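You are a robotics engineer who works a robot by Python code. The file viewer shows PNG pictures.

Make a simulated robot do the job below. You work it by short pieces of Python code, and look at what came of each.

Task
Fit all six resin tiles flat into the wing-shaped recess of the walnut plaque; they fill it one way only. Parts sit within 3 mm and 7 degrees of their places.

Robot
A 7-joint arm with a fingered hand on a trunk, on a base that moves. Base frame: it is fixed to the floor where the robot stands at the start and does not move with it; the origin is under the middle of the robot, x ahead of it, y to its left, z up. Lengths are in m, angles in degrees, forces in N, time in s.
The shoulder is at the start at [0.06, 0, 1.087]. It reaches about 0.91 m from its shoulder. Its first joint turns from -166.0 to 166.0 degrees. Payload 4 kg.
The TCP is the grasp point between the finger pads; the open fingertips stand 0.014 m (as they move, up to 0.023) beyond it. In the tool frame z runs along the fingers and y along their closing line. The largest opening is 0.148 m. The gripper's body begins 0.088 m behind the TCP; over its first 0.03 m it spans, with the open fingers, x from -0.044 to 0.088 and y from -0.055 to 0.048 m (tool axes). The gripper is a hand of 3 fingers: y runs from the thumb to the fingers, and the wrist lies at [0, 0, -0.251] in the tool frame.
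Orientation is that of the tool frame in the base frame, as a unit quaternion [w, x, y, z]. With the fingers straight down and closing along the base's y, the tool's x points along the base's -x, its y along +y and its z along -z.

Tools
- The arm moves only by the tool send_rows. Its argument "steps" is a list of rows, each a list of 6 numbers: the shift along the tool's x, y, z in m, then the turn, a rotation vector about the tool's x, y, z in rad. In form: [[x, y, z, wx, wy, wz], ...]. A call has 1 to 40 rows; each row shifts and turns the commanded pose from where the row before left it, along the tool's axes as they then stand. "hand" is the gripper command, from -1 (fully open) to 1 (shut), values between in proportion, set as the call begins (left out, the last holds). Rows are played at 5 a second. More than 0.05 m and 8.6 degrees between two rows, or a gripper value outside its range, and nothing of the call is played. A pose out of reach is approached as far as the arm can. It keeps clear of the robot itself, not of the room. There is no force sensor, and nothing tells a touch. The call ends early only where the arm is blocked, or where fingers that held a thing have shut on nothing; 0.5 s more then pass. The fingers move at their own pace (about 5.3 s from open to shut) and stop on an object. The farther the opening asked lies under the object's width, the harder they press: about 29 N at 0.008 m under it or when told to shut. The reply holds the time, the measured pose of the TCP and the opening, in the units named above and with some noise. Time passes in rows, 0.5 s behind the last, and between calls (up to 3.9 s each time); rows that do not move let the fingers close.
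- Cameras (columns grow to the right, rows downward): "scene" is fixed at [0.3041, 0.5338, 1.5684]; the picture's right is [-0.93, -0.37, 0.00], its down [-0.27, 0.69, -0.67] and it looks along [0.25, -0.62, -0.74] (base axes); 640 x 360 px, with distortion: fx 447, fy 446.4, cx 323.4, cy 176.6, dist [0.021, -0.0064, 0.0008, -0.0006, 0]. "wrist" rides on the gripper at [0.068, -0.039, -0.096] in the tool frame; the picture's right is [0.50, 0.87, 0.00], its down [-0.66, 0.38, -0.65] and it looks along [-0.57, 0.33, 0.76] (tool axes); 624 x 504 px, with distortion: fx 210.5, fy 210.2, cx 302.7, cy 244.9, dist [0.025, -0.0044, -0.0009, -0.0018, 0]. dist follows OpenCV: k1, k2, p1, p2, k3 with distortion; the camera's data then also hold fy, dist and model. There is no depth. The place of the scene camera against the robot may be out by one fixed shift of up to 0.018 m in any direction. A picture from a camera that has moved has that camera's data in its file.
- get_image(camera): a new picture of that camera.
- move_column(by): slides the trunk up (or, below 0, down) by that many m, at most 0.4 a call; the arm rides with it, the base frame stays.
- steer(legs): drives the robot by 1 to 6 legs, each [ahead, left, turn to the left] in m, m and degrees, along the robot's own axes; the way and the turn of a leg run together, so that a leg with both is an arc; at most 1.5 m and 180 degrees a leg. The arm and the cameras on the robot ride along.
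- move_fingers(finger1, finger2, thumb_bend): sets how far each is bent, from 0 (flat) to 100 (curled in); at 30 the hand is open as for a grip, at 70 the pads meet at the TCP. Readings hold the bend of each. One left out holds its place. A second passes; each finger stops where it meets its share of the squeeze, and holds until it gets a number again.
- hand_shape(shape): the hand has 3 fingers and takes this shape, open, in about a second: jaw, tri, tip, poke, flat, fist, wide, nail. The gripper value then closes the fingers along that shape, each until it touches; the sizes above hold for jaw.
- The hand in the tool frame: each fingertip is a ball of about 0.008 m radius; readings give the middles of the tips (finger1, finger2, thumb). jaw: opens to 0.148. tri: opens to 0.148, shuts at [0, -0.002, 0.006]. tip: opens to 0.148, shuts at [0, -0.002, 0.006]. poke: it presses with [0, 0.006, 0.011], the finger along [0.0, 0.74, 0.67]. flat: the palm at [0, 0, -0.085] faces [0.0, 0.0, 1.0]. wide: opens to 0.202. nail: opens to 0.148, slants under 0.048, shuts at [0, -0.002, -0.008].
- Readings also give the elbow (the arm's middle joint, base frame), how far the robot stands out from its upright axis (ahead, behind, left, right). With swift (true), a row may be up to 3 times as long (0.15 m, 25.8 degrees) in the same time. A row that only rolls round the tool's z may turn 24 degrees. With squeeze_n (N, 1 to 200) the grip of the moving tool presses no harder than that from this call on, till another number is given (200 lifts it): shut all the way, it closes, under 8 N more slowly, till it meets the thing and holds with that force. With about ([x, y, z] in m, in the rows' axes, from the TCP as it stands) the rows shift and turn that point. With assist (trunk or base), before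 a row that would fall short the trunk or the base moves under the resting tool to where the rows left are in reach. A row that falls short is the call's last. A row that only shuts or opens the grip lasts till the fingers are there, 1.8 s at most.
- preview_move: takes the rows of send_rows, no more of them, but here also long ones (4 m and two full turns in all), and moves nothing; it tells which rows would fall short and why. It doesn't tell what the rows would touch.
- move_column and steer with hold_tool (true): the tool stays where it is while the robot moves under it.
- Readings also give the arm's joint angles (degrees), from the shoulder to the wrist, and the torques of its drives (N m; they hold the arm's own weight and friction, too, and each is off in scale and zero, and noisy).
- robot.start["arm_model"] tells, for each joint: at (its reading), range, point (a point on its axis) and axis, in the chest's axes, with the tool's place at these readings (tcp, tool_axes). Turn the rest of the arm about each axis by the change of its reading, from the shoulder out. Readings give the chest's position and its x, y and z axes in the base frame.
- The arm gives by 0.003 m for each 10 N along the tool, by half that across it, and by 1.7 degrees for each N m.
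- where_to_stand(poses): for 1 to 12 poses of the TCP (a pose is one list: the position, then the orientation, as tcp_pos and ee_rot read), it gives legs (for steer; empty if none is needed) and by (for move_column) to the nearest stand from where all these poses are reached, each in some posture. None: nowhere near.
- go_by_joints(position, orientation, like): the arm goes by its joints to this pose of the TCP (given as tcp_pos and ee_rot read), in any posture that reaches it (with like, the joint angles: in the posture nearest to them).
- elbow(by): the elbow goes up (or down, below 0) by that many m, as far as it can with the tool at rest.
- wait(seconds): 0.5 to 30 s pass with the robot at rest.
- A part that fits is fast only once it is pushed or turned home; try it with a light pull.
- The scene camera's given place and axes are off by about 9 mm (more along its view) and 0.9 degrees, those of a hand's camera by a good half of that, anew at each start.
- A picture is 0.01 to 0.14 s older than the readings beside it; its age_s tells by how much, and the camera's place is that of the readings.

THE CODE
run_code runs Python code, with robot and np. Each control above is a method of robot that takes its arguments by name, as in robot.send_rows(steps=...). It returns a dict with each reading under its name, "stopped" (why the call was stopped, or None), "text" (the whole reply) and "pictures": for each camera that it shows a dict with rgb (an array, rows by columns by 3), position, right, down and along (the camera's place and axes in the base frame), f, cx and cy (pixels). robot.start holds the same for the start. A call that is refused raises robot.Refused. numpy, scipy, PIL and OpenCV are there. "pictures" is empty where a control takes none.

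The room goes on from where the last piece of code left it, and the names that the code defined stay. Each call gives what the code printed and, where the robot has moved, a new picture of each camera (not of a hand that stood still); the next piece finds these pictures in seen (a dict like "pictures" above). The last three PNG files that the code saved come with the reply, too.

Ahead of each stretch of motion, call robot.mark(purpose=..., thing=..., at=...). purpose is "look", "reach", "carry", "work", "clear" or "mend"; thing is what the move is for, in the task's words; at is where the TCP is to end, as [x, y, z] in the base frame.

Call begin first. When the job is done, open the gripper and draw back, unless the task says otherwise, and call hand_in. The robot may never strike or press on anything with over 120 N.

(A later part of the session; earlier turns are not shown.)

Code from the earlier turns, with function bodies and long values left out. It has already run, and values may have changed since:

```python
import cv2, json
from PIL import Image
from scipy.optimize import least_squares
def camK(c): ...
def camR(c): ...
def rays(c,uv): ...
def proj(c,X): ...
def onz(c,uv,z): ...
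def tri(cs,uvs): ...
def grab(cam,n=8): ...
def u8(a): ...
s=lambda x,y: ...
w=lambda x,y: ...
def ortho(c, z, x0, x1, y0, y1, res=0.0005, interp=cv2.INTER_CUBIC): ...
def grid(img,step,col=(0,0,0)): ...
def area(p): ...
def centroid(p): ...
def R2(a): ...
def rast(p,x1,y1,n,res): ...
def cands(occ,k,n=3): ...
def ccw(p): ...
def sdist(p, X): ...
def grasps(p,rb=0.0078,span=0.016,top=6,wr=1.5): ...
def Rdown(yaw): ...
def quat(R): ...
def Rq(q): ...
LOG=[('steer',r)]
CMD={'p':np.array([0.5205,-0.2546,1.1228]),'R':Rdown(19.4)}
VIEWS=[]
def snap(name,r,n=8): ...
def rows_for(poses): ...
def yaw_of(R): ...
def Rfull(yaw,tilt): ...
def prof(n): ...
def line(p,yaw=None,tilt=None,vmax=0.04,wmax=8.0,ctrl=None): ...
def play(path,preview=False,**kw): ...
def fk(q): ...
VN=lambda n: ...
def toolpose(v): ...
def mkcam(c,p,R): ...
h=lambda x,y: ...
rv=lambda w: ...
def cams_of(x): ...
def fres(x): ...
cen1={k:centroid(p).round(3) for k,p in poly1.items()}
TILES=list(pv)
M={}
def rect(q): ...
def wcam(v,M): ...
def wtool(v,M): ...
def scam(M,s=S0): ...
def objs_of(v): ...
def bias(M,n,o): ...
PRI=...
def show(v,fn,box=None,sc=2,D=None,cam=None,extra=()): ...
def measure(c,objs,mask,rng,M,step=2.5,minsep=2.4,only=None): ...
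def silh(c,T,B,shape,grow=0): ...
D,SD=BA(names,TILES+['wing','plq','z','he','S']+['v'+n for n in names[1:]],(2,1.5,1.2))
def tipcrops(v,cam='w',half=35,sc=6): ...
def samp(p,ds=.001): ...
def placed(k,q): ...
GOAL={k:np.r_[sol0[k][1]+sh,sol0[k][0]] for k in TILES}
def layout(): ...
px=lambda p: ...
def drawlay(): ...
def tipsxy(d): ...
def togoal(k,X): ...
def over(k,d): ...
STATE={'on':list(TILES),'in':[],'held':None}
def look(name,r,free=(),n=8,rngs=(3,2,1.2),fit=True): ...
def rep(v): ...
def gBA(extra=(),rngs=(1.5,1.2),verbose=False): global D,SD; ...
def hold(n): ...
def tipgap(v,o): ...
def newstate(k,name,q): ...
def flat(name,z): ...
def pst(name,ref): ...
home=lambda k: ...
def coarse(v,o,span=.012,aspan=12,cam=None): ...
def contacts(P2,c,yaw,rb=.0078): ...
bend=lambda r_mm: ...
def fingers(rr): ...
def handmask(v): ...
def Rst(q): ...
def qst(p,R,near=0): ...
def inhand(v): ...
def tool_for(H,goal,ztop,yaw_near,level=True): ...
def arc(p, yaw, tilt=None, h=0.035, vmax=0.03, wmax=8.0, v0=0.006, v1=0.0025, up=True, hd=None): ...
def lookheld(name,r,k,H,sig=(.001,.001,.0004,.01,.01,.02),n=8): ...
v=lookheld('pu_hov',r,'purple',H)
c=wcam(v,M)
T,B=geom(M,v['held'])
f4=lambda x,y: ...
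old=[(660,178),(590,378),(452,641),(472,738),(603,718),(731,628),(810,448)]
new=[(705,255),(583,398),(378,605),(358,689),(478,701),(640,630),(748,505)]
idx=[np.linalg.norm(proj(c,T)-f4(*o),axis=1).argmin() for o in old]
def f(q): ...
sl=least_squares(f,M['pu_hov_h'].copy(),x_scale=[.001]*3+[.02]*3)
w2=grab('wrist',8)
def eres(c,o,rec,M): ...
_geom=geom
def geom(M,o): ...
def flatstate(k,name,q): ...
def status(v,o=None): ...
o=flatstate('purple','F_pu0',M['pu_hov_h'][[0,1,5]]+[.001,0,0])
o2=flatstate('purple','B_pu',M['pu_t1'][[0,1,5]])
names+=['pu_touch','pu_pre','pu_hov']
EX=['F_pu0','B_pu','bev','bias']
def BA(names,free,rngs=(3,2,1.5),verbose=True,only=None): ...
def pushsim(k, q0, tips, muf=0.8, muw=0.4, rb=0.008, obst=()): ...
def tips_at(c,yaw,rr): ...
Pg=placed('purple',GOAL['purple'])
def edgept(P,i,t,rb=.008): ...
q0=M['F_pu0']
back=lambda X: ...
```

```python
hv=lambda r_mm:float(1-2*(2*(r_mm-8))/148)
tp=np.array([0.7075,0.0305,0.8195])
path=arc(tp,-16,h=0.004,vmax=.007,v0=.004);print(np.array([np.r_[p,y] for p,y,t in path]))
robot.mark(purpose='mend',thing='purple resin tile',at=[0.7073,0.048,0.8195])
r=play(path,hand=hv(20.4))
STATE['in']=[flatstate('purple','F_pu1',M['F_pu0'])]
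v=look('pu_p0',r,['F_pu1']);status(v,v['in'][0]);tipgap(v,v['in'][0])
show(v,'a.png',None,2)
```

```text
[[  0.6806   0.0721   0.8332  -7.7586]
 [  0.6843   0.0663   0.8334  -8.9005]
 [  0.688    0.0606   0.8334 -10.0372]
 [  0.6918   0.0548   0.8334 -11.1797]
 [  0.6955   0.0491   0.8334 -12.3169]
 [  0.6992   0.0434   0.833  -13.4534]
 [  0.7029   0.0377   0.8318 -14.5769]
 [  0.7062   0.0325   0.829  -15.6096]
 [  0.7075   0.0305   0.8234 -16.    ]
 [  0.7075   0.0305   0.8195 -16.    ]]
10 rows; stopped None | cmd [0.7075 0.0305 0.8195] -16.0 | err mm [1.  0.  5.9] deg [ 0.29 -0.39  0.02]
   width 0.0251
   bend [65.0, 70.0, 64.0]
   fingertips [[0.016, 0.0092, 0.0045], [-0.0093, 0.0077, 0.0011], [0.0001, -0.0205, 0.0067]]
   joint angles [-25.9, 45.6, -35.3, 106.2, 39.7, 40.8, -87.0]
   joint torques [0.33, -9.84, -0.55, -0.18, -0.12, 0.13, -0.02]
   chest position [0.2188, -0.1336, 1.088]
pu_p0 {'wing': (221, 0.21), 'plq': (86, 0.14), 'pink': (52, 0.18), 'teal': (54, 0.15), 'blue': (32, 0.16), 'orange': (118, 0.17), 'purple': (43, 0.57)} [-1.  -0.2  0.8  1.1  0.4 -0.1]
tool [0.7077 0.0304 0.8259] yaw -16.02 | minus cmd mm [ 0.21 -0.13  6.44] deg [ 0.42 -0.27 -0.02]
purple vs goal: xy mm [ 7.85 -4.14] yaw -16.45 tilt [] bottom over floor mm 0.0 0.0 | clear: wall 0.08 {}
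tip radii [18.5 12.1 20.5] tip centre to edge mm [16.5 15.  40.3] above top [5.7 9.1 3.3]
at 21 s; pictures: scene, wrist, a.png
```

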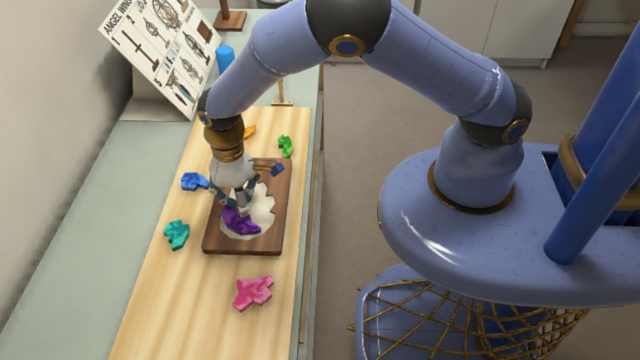

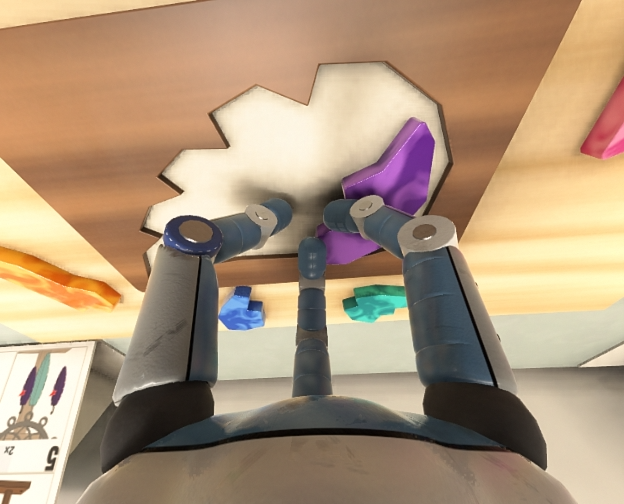

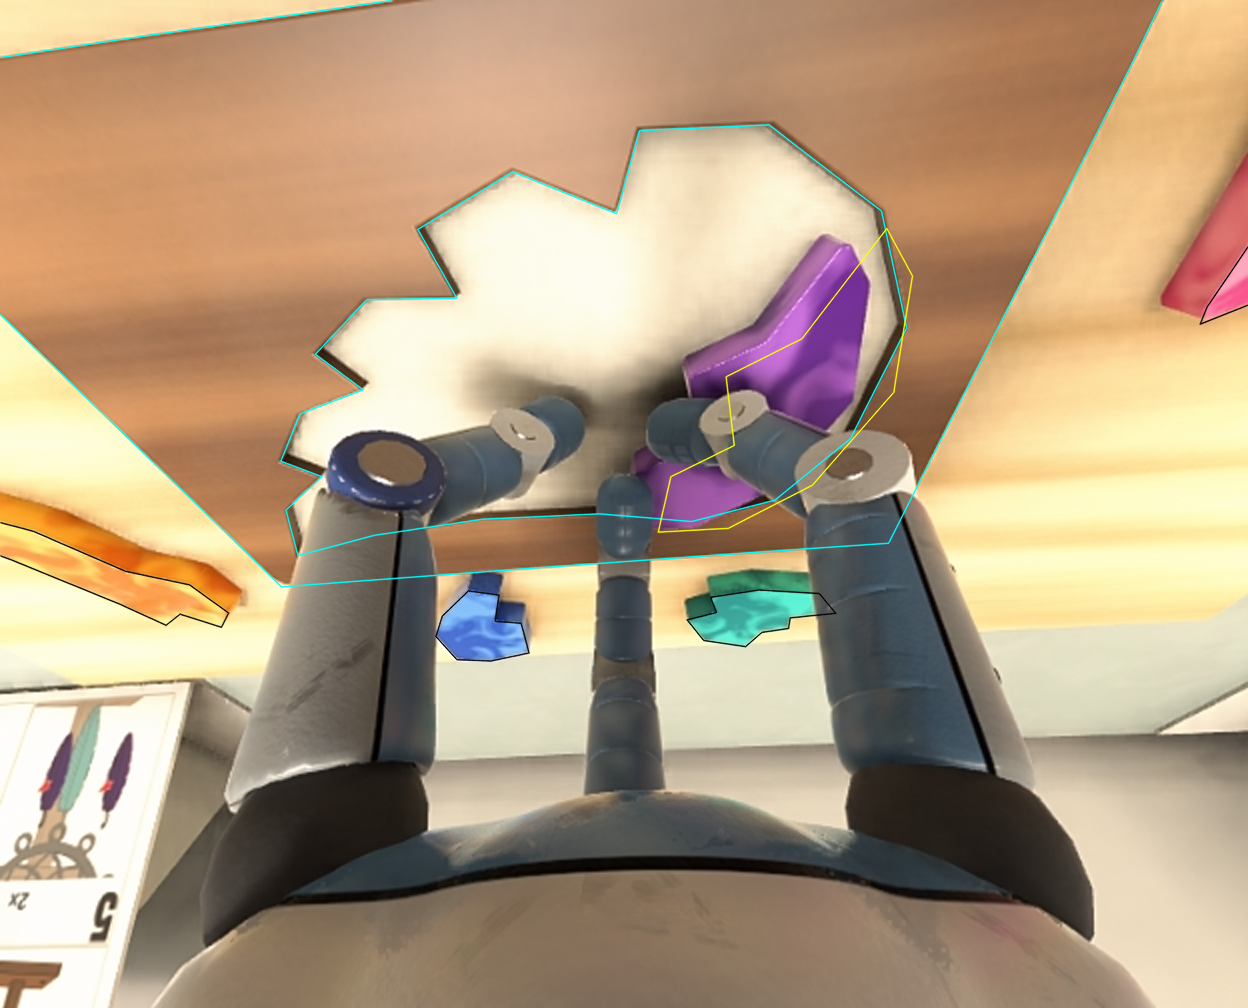

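```python
def coarse(v,o,span=.012,aspan=12,cam=None):
    c=cam or wcam(v,M);img=cv2.GaussianBlur(c['rgb'].astype(np.float32),(0,0),1.3);gx=cv2.Sobel(img,cv2.CV_32F,1,0)/8;gy=cv2.Sobel(img,cv2.CV_32F,0,1)/8
    mk=handmask(v);q0=M[o[1]].copy();best=(-1,None)
    g=np.arange(-span,span+1e-6,.001);dd=np.array(np.meshgrid(g,g,[0])).reshape(3,-1).T
    for a in np.radians(np.arange(-aspan,aspan+.1,1.5)):
        M[o[1]][-1]=q0[-1]+a;T,B=geom(M,o);X=[];E=[]
        for i in range(len(T)):
            e=T[i]-T[i-1];A=B if np.cross(e,T[i]-B[i])@(c['position']-T[i])>0 else T;n=max(3,int(np.linalg.norm(e)/.003))
            X+=list(np.linspace(A[i-1],A[i],n)[1:-1]);E+=[e/np.linalg.norm(e)]*(n-2)
        X=np.array(X);tg=proj(c,X+1e-4*np.array(E))-proj(c,X);tg/=np.linalg.norm(tg,axis=1,keepdims=True)
        uv=np.clip(np.round(proj(c,dd[:,None]+X[None])).astype(int),0,[623,503]).reshape(len(dd),-1,2);I=(uv[...,1],uv[...,0])
        sc=np.minimum(np.linalg.norm(gx[I]*tg[:,1,None]-gy[I]*tg[:,0,None],axis=2),30);sc=np.where(mk[I]>0,10,sc).mean(1);j=sc.argmax()
        if sc[j]>best[0]:best=(sc[j],q0[[0,1,-1]]+np.r_[dd[j][:2],a])
    M[o[1]][[0,1,-1]]=best[1];PRI[o[1]][0][[0,1,-1]]=best[1];return best[0]
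o=v['in'][0];coarse(v,o,.018,18);BA(['pu_p0'],['vpu_p0','F_pu1']);status(v,o);tipgap(v,o)
show(v,'a.png',(250,100,470,300),5)
show(v,'b.png',(185,165,285,260),10,cam=scam(M,v['s']))
Image.fromarray(tipcrops(v)).save('c.png')
```

```text
pu_p0 {'wing': (295, 0.21), 'plq': (86, 0.14), 'pink': (52, 0.18), 'teal': (55, 0.15), 'blue': (32, 0.16), 'orange': (119, 0.17), 'purple': (116, 0.16)} [-1.  -0.2  0.8  1.1  0.5 -0.1]
purple vs goal: xy mm [ 11.19 -14.59] yaw -19.73 tilt [] bottom over floor mm 0.0 0.0 | clear: wall 0.69 {}
tip radii [18.5 12.1 20.5] tip centre to edge mm [ 6.8  3.  30. ] above top [5.7 9.1 3.3]
at 21 s; pictures: a.png, b.png, c.png
```

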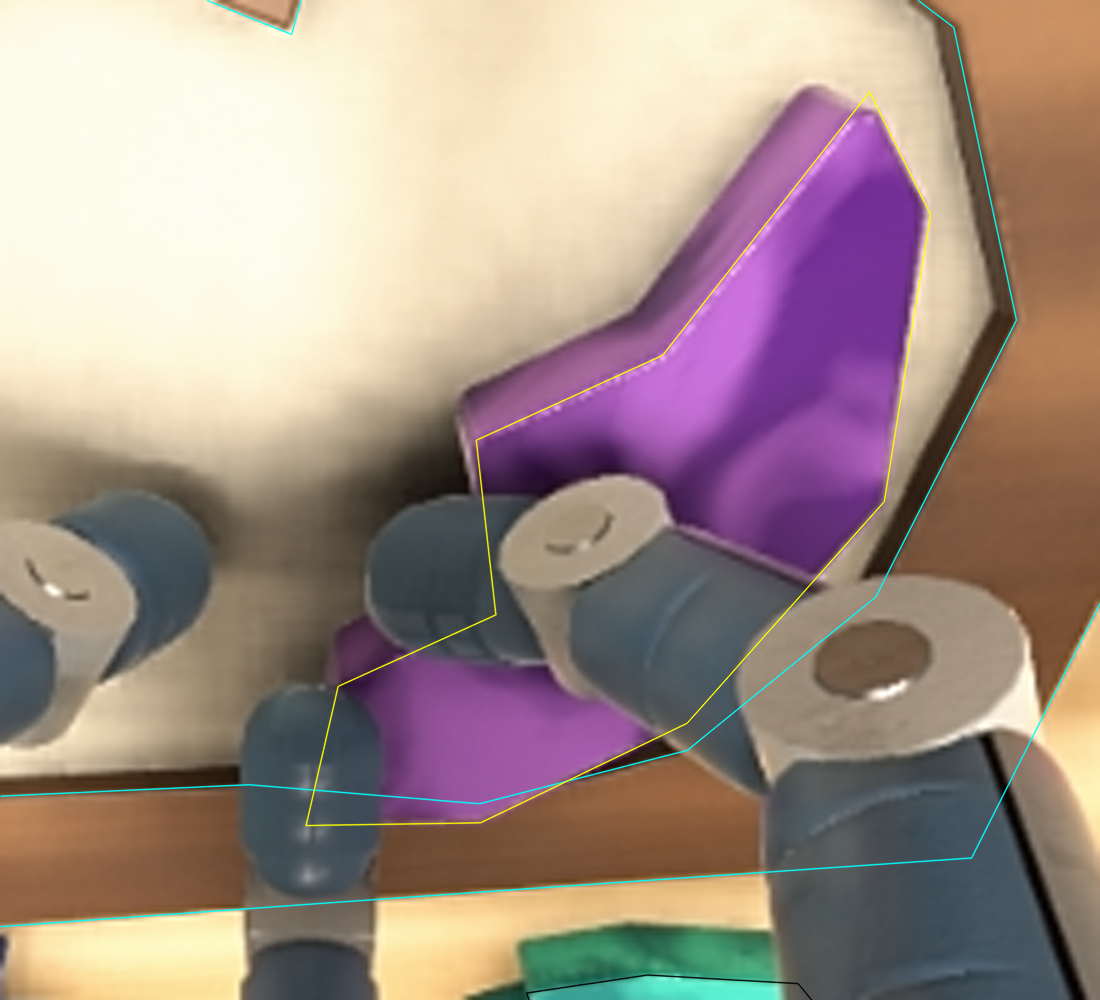

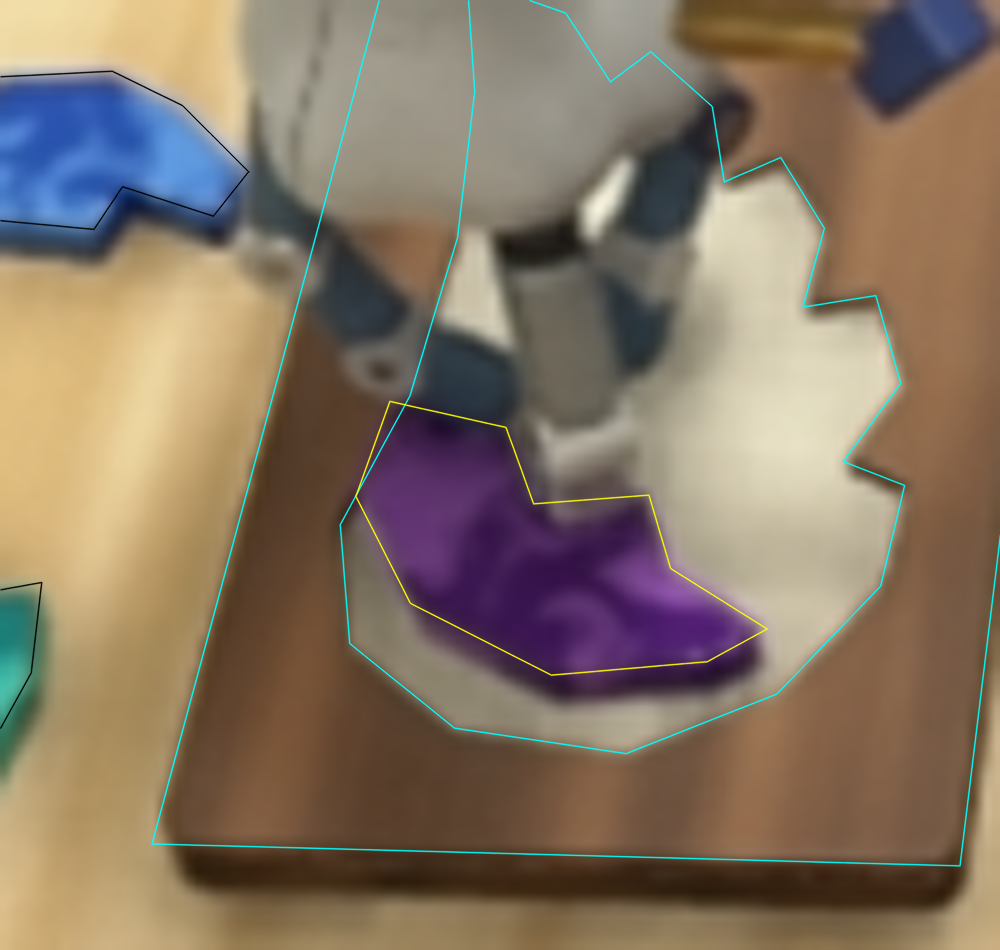

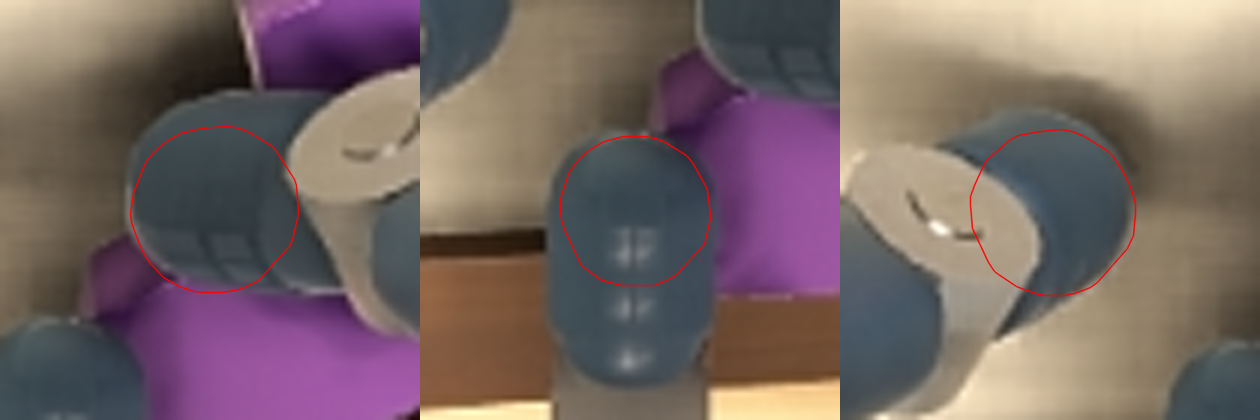

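```python
q0=M['F_pu1'].copy();Pg=placed('purple',GOAL['purple']);P0_=placed('purple',q0)
for (i,t,ov) in [(3,.25,(-.0012,.0016)),(3,.4,(-.0016,.0016)),(3,.25,(-.003,.002)),(3,.4,(-.004,.0015))]:
    A0,A1=edgept(P0_,i,t),edgept(Pg,i,t);print(i,t,ov,A0,A1)
    for muf in(.35,1):
      for err in([0,0],[.002,0],[-.002,0]):
        W=[A0+[.002,-.004],A0,A1,A1+ov];tp=np.vstack([np.linspace(a,b,n) for a,b,n in zip(W,W[1:],(15,130,25))])[:,None]+err
        q,w_=pushsim('purple',q0,tp,muf);print('  ',muf,err,((q-GOAL['purple'])*[1e3,1e3,57.3]).round(1),(w_[[80,120,144,-1]]*1e3).round(1))
```

```text
3 0.25 (-0.0012, 0.0016) [0.7224 0.0306] [0.7208 0.0565]
   0.35 [0, 0] [-0.5  0.4  0.8] [0.3 0.4 0.3 1. ]
   0.35 [0.002, 0] [-0.4  0.3  0.8] [0.3 0.4 0.4 0.3]
   0.35 [-0.002, 0] [-0.4  0.5  0.8] [0.3 0.5 0.5 1.9]
   1 [0, 0] [-0.2  0.5  0.5] [0.2 0.5 0.8 1.2]
   1 [0.002, 0] [0.  0.4 0.3] [0.2 0.5 0.8 0.6]
   1 [-0.002, 0] [-0.3  0.5  0.6] [0.2 0.6 0.8 2. ]
3 0.4 (-0.0016, 0.0016) [0.7263 0.031 ] [0.7244 0.0582]
   0.35 [0, 0] [-0.9  0.2  1.4] [0.2 0.3 0.4 0.9]
   0.35 [0.002, 0] [-0.9 -0.3  2. ] [0.2 0.3 0.4 0.1]
   0.35 [-0.002, 0] [-0.7  0.4  1.1] [0.3 0.3 0.4 1.8]
   1 [0, 0] [-0.4  0.4  0.8] [0.2 0.4 0.9 1.2]
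   1 [0.002, 0] [-0.3  0.3  0.8] [0.2 0.3 0.8 0.5]
   1 [-0.002, 0] [-0.5  0.5  0.8] [0.2 0.4 0.9 2. ]
3 0.25 (-0.003, 0.002) [0.7224 0.0306] [0.7208 0.0565]
   0.35 [0, 0] [-0.8  0.4  1. ] [0.3 0.4 0.3 2. ]
   0.35 [0.002, 0] [-0.8  0.3  1.1] [0.3 0.4 0.4 1.1]
   0.35 [-0.002, 0] [-0.7  0.5  1. ] [0.3 0.5 0.5 2.9]
   1 [0, 0] [-0.6  0.5  0.9] [0.2 0.5 0.8 2.1]
   1 [0.002, 0] [-0.7  0.3  1. ] [0.2 0.5 0.8 1.2]
   1 [-0.002, 0] [-0.6  0.6  0.8] [0.2 0.6 0.8 2.9]
3 0.4 (-0.004, 0.0015) [0.7263 0.031 ] [0.7244 0.0582]
   0.35 [0, 0] [-1.1  0.2  1.6] [0.2 0.3 0.4 1.8]
   0.35 [0.002, 0] [-1.3 -0.2  2.2] [0.2 0.3 0.4 0.7]
   0.35 [-0.002, 0] [-0.9  0.4  1.2] [0.3 0.3 0.4 2.7]
   1 [0, 0] [-0.9  0.3  1.1] [0.2 0.4 0.9 1.9]
   1 [0.002, 0] [-1.1  0.1  1.5] [0.2 0.3 0.8 0.9]
   1 [-0.002, 0] [-0.9  0.4  1.1] [0.2 0.4 0.9 2.7]
at 21 s; pictures: none, as the robot has not moved
```

```python
tilt=np.radians([-5,0,0]);thumb=np.array([0,-.052,.0063])
tp=np.array([0.7232,0.0245,0.8152])-Rfull(-16,tilt)@thumb;print(tp)
path=arc(tp,-16,tilt,h=0.018,vmax=.008,v0=.008);print(np.array([np.r_[p,y] for p,y,t in path]))
robot.mark(purpose='mend',thing='purple resin tile',at=[float(a) for a in tp])
r=play(path,hand=hv(52))
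STATE['in']=[flatstate('purple','F_pu2',M['F_pu1'])]
v=look('pu_p1',r,['F_pu2']);status(v,v['in'][0]);tipgap(v,v['in'][0])
def tipsw(v): p,R=wtool(v,M);return p+np.array(v['r']['fingertips'])@R.T
print(tipsw(v))
show(v,'a.png',None,2)
```

```text
[0.7373 0.0738 0.826 ]
[[  0.7075   0.0305   0.8271 -16.    ]
 [  0.7075   0.0305   0.8347 -16.    ]
 [  0.7085   0.0319   0.8419 -16.    ]
 [  0.7124   0.0377   0.844  -16.    ]
 [  0.7167   0.0439   0.844  -16.    ]
 [  0.7211   0.0502   0.844  -16.    ]
 [  0.7254   0.0564   0.844  -16.    ]
 [  0.7297   0.0626   0.8432 -16.    ]
 [  0.7337   0.0686   0.8409 -16.    ]
 [  0.737    0.0732   0.836  -16.    ]
 [  0.7373   0.0738   0.8297 -16.    ]
 [  0.7373   0.0738   0.826  -16.    ]]
12 rows; stopped None | cmd [0.7373 0.0738 0.826 ] -16.0 | err mm [-2.  -0.5 -1.1] deg [-0.38 -0.06  0.12]
   width 0.0886
   bend [46.0, 46.0, 47.0]
   fingertips [[0.0445, 0.0259, 0.0061], [-0.0447, 0.0257, 0.0064], [-0.0003, -0.0518, 0.0061]]
   joint angles [-24.7, 48.4, -32.9, 98.7, 42.6, 43.2, -85.6]
   joint torques [0.36, -20.02, -3.24, -2.95, 0.11, -0.06, 0.0]
   chest position [0.2179, -0.1329, 1.088]
pu_p1 {'wing': (337, 0.38), 'plq': (57, 0.17), 'pink': (66, 0.15), 'teal': (86, 0.12), 'blue': (43, 0.13), 'orange': (40, 0.14), 'purple': (25, 0.26)} [ 0.5 -0.   0.5  2.   0.4 -1.7]
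tool [0.7369 0.0733 0.8254] yaw -16.03 | minus cmd mm [-0.39 -0.45 -0.57] deg [-0.25  0.01 -0.03]
purple vs goal: xy mm [ 10.46 -14.06] yaw -16.21 tilt [] bottom over floor mm 0.0 0.0 | clear: wall -0.28 {}
tip radii [51.5 51.6 51.8] tip centre to edge mm [23.4 56.1 16.5] above top [ 5.7  5.4 -0.7]
[[0.7014 0.1109 0.8215]
 [0.7871 0.0861 0.8212]
 [0.7231 0.0241 0.8151]]
at 24 s; pictures: scene, wrist, a.png
```

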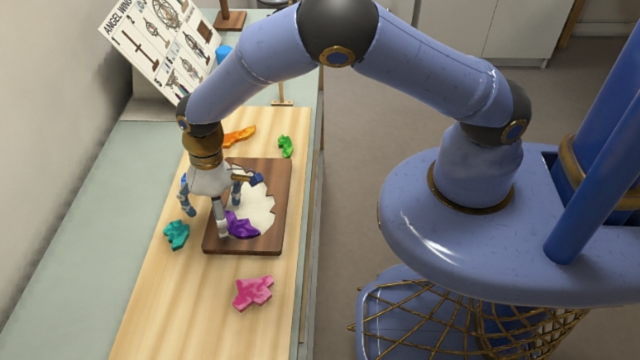

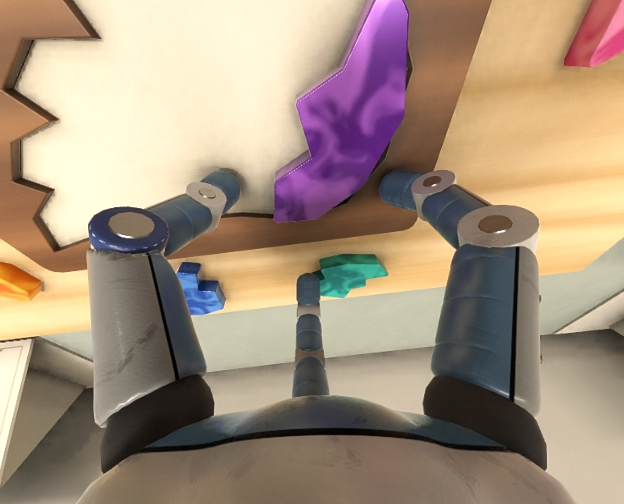

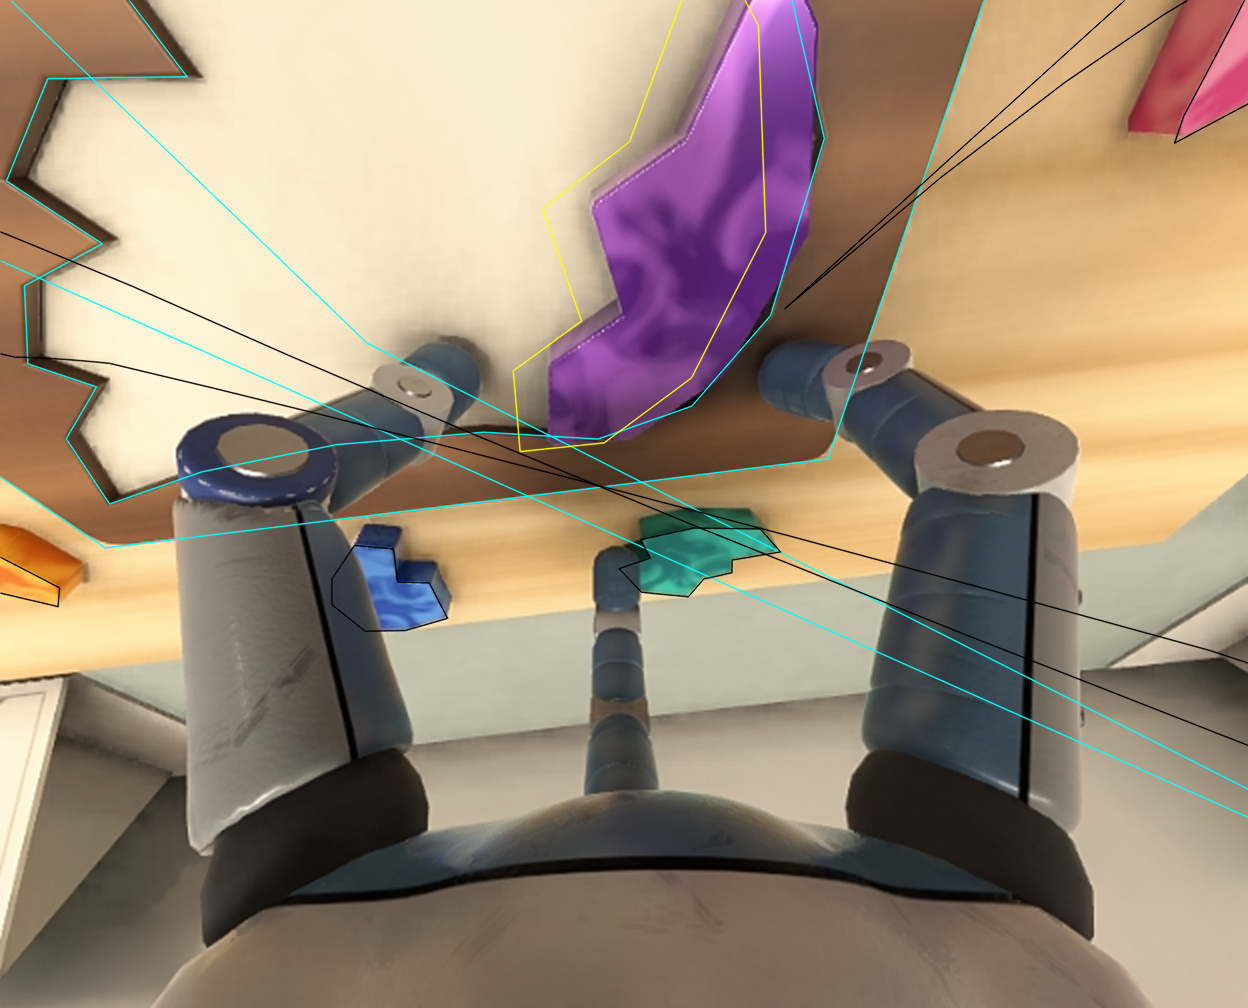

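```python
def show(v,fn,box=None,sc=2,D=None,cam=None,extra=()):
    c=cam or wcam(v,M);x0,y0,x1_,y1=box or (0,0,c['rgb'].shape[1],c['rgb'].shape[0])
    im=cv2.resize(u8(c['rgb'][y0:y1,x0:x1_]),None,fx=sc,fy=sc,interpolation=cv2.INTER_CUBIC);f=lambda uv:np.round(((np.clip(uv,-3000,3000)-[x0,y0]+.5)*sc-.5)*8).astype(np.int32)
    def draw(T,col):
        for i in range(len(T)):
            X=np.linspace(T[i-1],T[i],12);q=(X-c['position'])@camR(c);X=X[np.hypot(q[:,0],q[:,1])<2.2*q[:,2]]
            if len(X)>1:cv2.polylines(im,[f(proj(c,X))],False,col,1,cv2.LINE_AA,3)
    for o in objs_of(v):draw(geom(M,o)[0],(0,255,255) if o[0] in('wing','plq') else (255,255,0) if o[1]!='on' else (0,0,0))
    for T in extra:draw(T,(255,0,0))
    for n,o,rec in D or []:
        if n==v['name']:
            for q in f(rec[:,4:6]):cv2.circle(im,(int(q[0]),int(q[1])),10,(255,0,0),-1,cv2.LINE_AA,3)
    Image.fromarray(im).save(fn)
_proj=proj
def silh(c,T,B,shape,grow=0):
    m=np.zeros((shape[0]*2,shape[1]*2),np.uint8);Rc=camR(c);q=(np.vstack([T,B])-c['position'])@Rc
    if (q[:,2]<.008).any():return m
    def f(X):
        q=(X-c['position'])@Rc;uv=proj(c,X);far=np.hypot(q[:,0],q[:,1])>2.4*q[:,2];uv[far]=(q[far,:2]/q[far,2:])*c['f']+[c['cx'],c['cy']]
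        return np.round((uv*2+.5)*8).astype(np.int32)
    a,b=f(T),f(B);cv2.fillPoly(m,[a],1,shift=3)
    for i in range(len(a)): cv2.fillPoly(m,[np.array([a[i-1],a[i],b[i],b[i-1]])],1,shift=3)
    return cv2.dilate(m,cv2.getStructuringElement(cv2.MORPH_ELLIPSE,(4*grow+1,)*2)) if grow else m
o=v['in'][0];coarse(v,o,.018,15);BA(['pu_p1'],['vpu_p1','F_pu2']);status(v,o)
names+=['pu_p0','pu_p1'];EX+=['F_pu1','F_pu2'];gBA(EX);layout();status(v,o);tipgap(v,o);print(tipsw(v))
q0=M['F_pu2'].copy();Pg=placed('purple',GOAL['purple']);A0=tipsw(v)[2,:2]
for t in(.15,.25):
    A1=edgept(Pg,3,t,.0085);print(A1)
    for muf in(.35,1):
      for err in([0,0],[.002,0],[-.002,0]):
        tp=np.linspace(A0,A1+[0,.002],200)[:,None]+err
        q,w_=pushsim('purple',q0,tp,muf,rb=.0085);print('  ',muf,err,((q-GOAL['purple'])*[1e3,1e3,57.3]).round(1),(w_[[120,150,180,-1]]*1e3).round(1))
show(v,'a.png',None,2)
```

```text
pu_p1 {'wing': (292, 0.37), 'plq': (57, 0.13), 'pink': (68, 0.18), 'teal': (86, 0.12), 'blue': (45, 0.13), 'orange': (42, 0.15), 'purple': (267, 0.43)} [ 0.5  0.   0.5  1.7  0.5 -1.8]
purple vs goal: xy mm [ 7.91 -4.8 ] yaw -17.73 tilt [] bottom over floor mm 0.0 0.0 | clear: wall -0.01 {}
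z [788.12 801.01 807.66 802.89] [1.37 1.37 1.37 1.37]
he [-1.66 -1.25 -0.37  2.36  2.19  4.74] [0.33 0.35 1.38 0.51 0.49 1.1 ]
plq [700.42   1.54 343.76  79.7  129.76] [0.25 0.25 1.07 0.12 0.17]
gaps wall/tile [0.2858 0.9658] rms 0.24622416867936114
purple [0.6836 0.0786] 89.67
pink [0.7174 0.0342] 70.59
teal [ 0.6791 -0.002 ] 220.14
blue [0.6571 0.0374] 160.08
orange [ 0.7492 -0.0365] 70.16
green [ 0.7125 -0.0429] 201.63
purple vs goal: xy mm [ 7.6  -4.79] yaw -17.46 tilt [] bottom over floor mm 0.0 0.0 | clear: wall -0.11 {}
tip radii [51.5 51.6 51.8] tip centre to edge mm [14.3 56.  25.7] above top [ 5.5  5.3 -0.9]
[[0.7015 0.111  0.8212]
 [0.7872 0.0862 0.821 ]
 [0.7232 0.0242 0.8149]]
[0.7187 0.055 ]
   0.35 [0, 0] [-0.6  0.2  0.8] [0.9 1.3 0.3 1. ]
   0.35 [0.002, 0] [-0.2  0.2  0.3] [0.6 0.9 0.3 0.4]
   0.35 [-0.002, 0] [-0.6  0.2  0.8] [1.2 1.7 0.4 1.7]
   1 [0, 0] [-0.6  0.2  0.8] [1.  1.4 0.3 1. ]
   1 [0.002, 0] [-0.2  0.2  0.3] [0.8 1.1 0.3 0.4]
   1 [-0.002, 0] [-0.7  0.2  0.8] [1.3 1.8 0.4 1.7]
[0.7212 0.0562]
   0.35 [0, 0] [-0.6  0.2  0.8] [1.  0.7 0.3 0.9]
   0.35 [0.002, 0] [-0.2  0.3  0.4] [0.7 0.5 0.3 0.4]
   0.35 [-0.002, 0] [-0.6  0.2  0.9] [1.3 0.9 0.3 1.6]
   1 [0, 0] [-0.3  0.2  0.4] [1.2 0.8 0.4 1. ]
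   1 [0.002, 0] [0.  0.  0.6] [0.9 0.6 0.3 0.7]
   1 [-0.002, 0] [-0.5  0.2  0.7] [1.5 1.  0.4 1.6]
at 24 s; pictures: a.png
```

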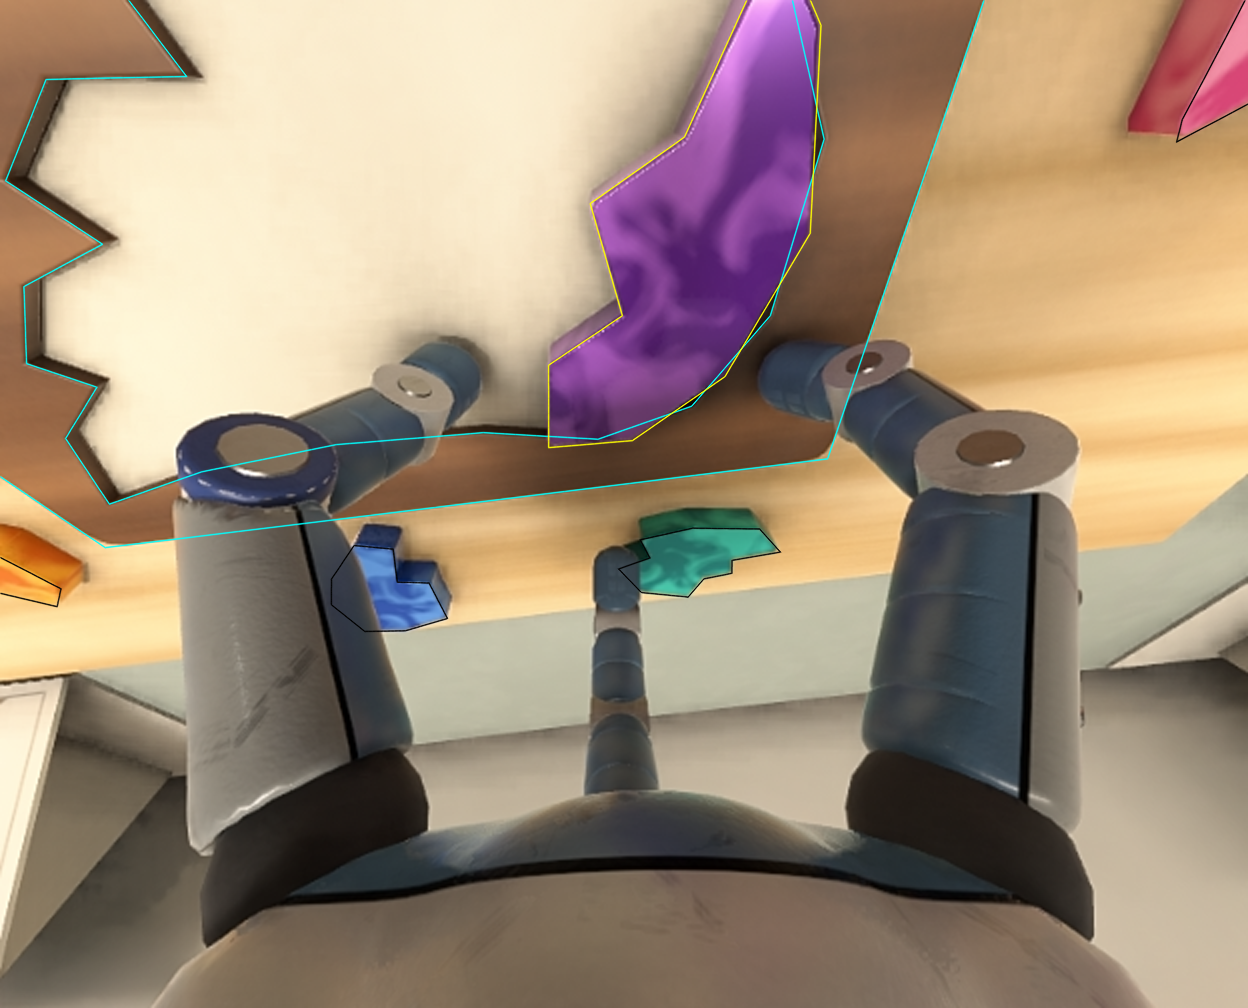

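```python
dl=np.array([0.7218,0.0585])-A0;tp=CMD['p']+[*dl,0]
robot.mark(purpose='work',thing='purple resin tile',at=[float(a) for a in tp])
r=play(line(tp,vmax=.005,ctrl=[CMD['p']+[0.004,0.016,0]]))
STATE['in']=[flatstate('purple','F_pu3',GOAL['purple'])]
v=look('pu_p2',r,fit=False);o=v['in'][0];BA(['pu_p2'],['vpu_p2'],only=[x for x in objs_of(v) if x!=o],verbose=False);coarse(v,o,.01,18);BA(['pu_p2'],['vpu_p2','F_pu3']);rep(v);status(v,o);tipgap(v,o);print(tipsw(v))
show(v,'a.png',None,2)
```

```text
10 rows; stopped None | cmd [0.7359 0.1081 0.826 ] -16.0 | err mm [ 0.  -0.  -0.2] deg [-0.38 -0.06  0.12]
   width 0.089
   bend [46.0, 46.0, 46.0]
   fingertips [[0.0445, 0.0259, 0.0061], [-0.0447, 0.0257, 0.0064], [-0.0003, -0.0518, 0.0061]]
   joint angles [-28.5, 50.0, -33.7, 95.7, 42.9, 44.7, -81.1]
   joint torques [-0.27, -20.46, -3.16, -3.15, 0.15, 0.01, 0.02]
   chest position [0.2179, -0.1331, 1.0882]
pu_p2 {'wing': (45, 0.21), 'plq': (53, 0.13), 'pink': (82, 0.23), 'teal': (90, 0.16), 'purple': (160, 0.28)} [-0.2 -0.2 -0.2  0.3 -0.1 -0.6]
tool [0.7357 0.1081 0.8254] yaw -16.0 | minus cmd mm [-0.17  0.01 -0.58] deg [-0.31 -0.05 -0.01]
purple vs goal: xy mm [-0.05  0.39] yaw 0.1 tilt [] bottom over floor mm 0.0 0.0 | clear: wall -0.18 {}
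tip radii [51.5 51.6 51.8] tip centre to edge mm [42.1 68.6  6.8] above top [ 5.6  5.5 -0.7]
[[0.7002 0.1457 0.8214]
 [0.7859 0.1209 0.8213]
 [0.7219 0.0589 0.8151]]
at 26 s; pictures: scene, wrist, a.png
```

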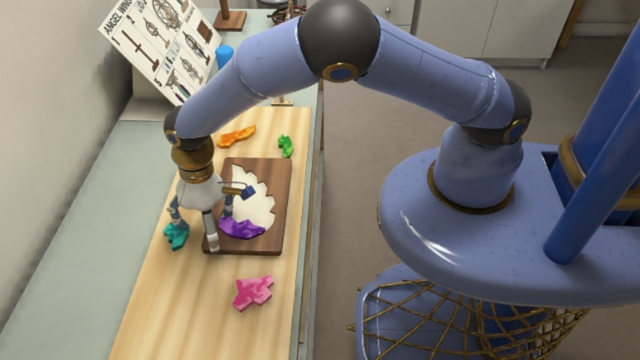

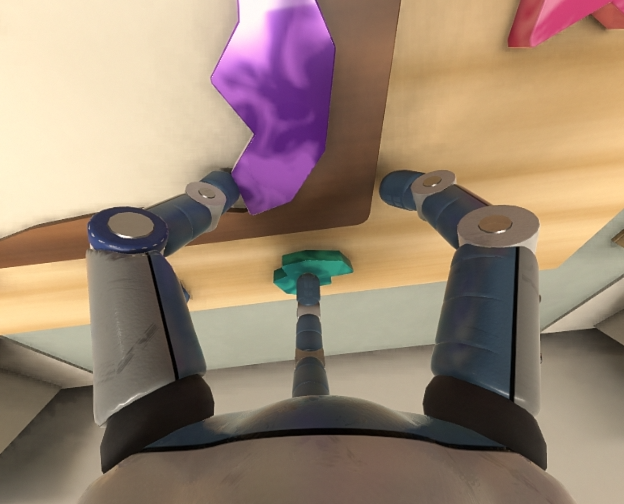

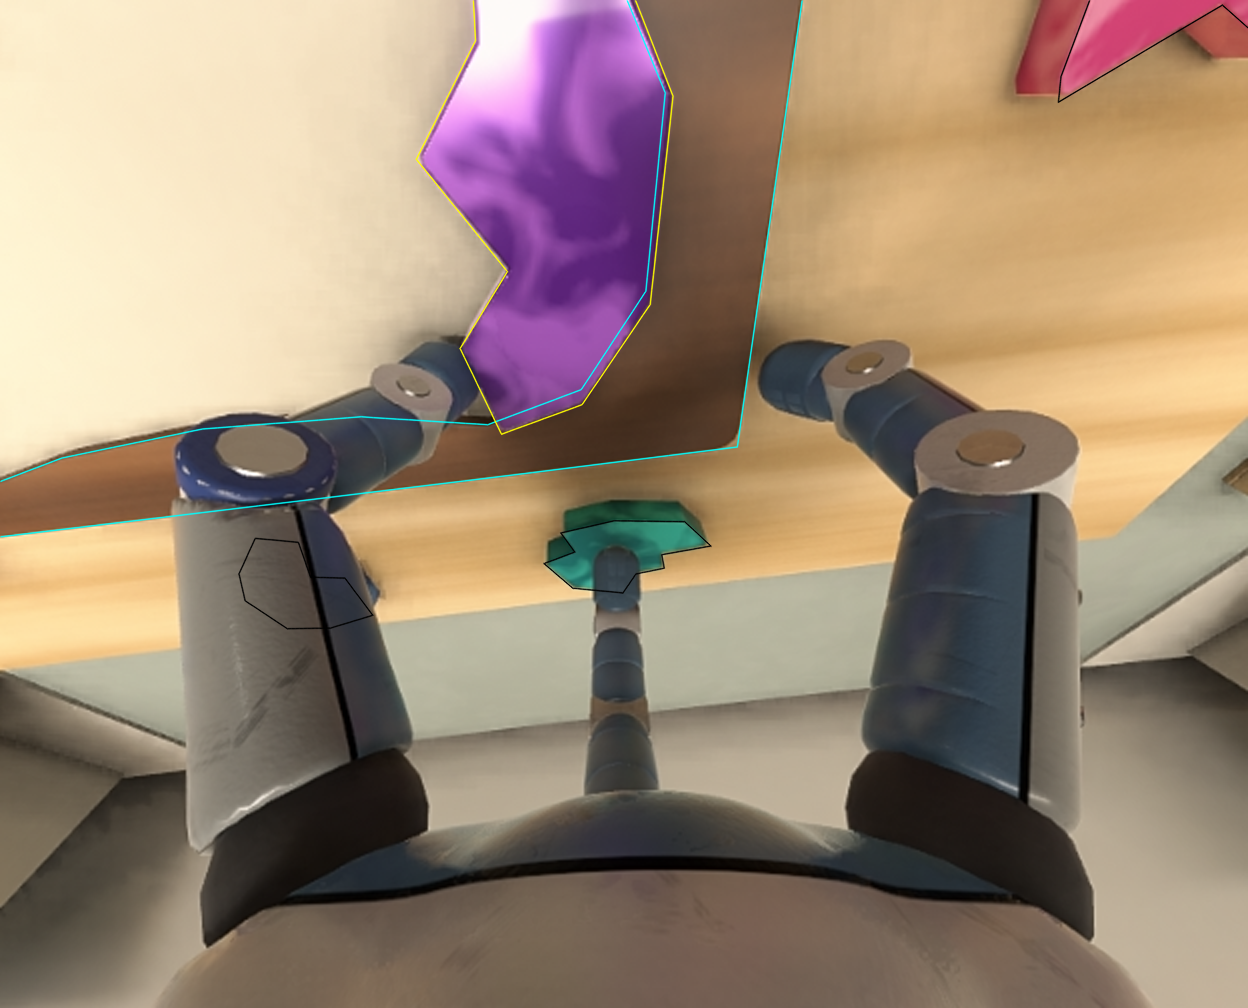

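```python
names+=['pu_p2'];EX+=['F_pu3']
Image.fromarray(np.vstack([tipcrops(VN(n)) for n in('pu_grip','pu_hov','pu_p2')])).save('a.png')
a,b=VN('pu_p1')['w']['rgb'],VN('pu_p2')['w']['rgb']
Image.fromarray(u8(np.hstack([a[150:260,80:260],b[150:260,80:260]]))).resize((1440,440),Image.BICUBIC).save('b.png')
ga,gb=[cv2.cvtColor(u8(x),cv2.COLOR_RGB2GRAY) for x in(a,b)];pts=np.array([[207,193],[131,224],[432,181],[494,223]],np.float32)
print(cv2.calcOpticalFlowPyrLK(ga,gb,pts,None,winSize=(19,15),maxLevel=0)[0]-pts)
S=[VN(n)['s']['rgb'] for n in('pu_grip','pu_p1')]
Image.fromarray(u8(np.hstack([S[0][240:350,145:255],S[1][150:260,165:275]]))).resize((1540,770),Image.BICUBIC).save('c.png')
for c_,l in LOG[1:]:print(l['clock'],l['joint torques'])
```

```text
[[ -0.475   -0.2089]
 [231.0151 -15.2845]
 [ -0.184    0.1312]
 [ -0.5394   0.0179]]
5.0 [0.27, -18.4, -3.47, -3.29, 0.0, -0.05, -0.02]
6.6 [-0.09, -20.33, -4.45, -3.33, 0.0, 0.02, 0.01]
8.7 [0.6, -21.71, -5.2, -2.9, 0.08, -0.01, 0.0]
10.6 [0.17, -22.37, -5.75, -2.5, 0.02, 0.0, -0.02]
11.9 [0.11, -21.73, -5.89, -2.55, 0.06, 0.07, 0.01]
12.8 [-0.04, -21.68, -5.96, -2.55, 0.03, 0.02, 0.01]
13.6 [-0.11, -21.97, -5.76, -2.41, 0.09, -0.03, 0.02]
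14.8 [0.17, -21.73, -5.84, -2.47, 0.04, -0.04, 0.0]
18.9 [0.46, -17.52, -3.11, -2.78, 0.03, 0.01, -0.02]
21.4 [0.33, -9.84, -0.55, -0.18, -0.12, 0.13, -0.02]
24.2 [0.36, -20.02, -3.24, -2.95, 0.11, -0.06, 0.0]
26.4 [-0.27, -20.46, -3.16, -3.15, 0.15, 0.01, 0.02]
at 26 s; pictures: a.png, b.png, c.png
```

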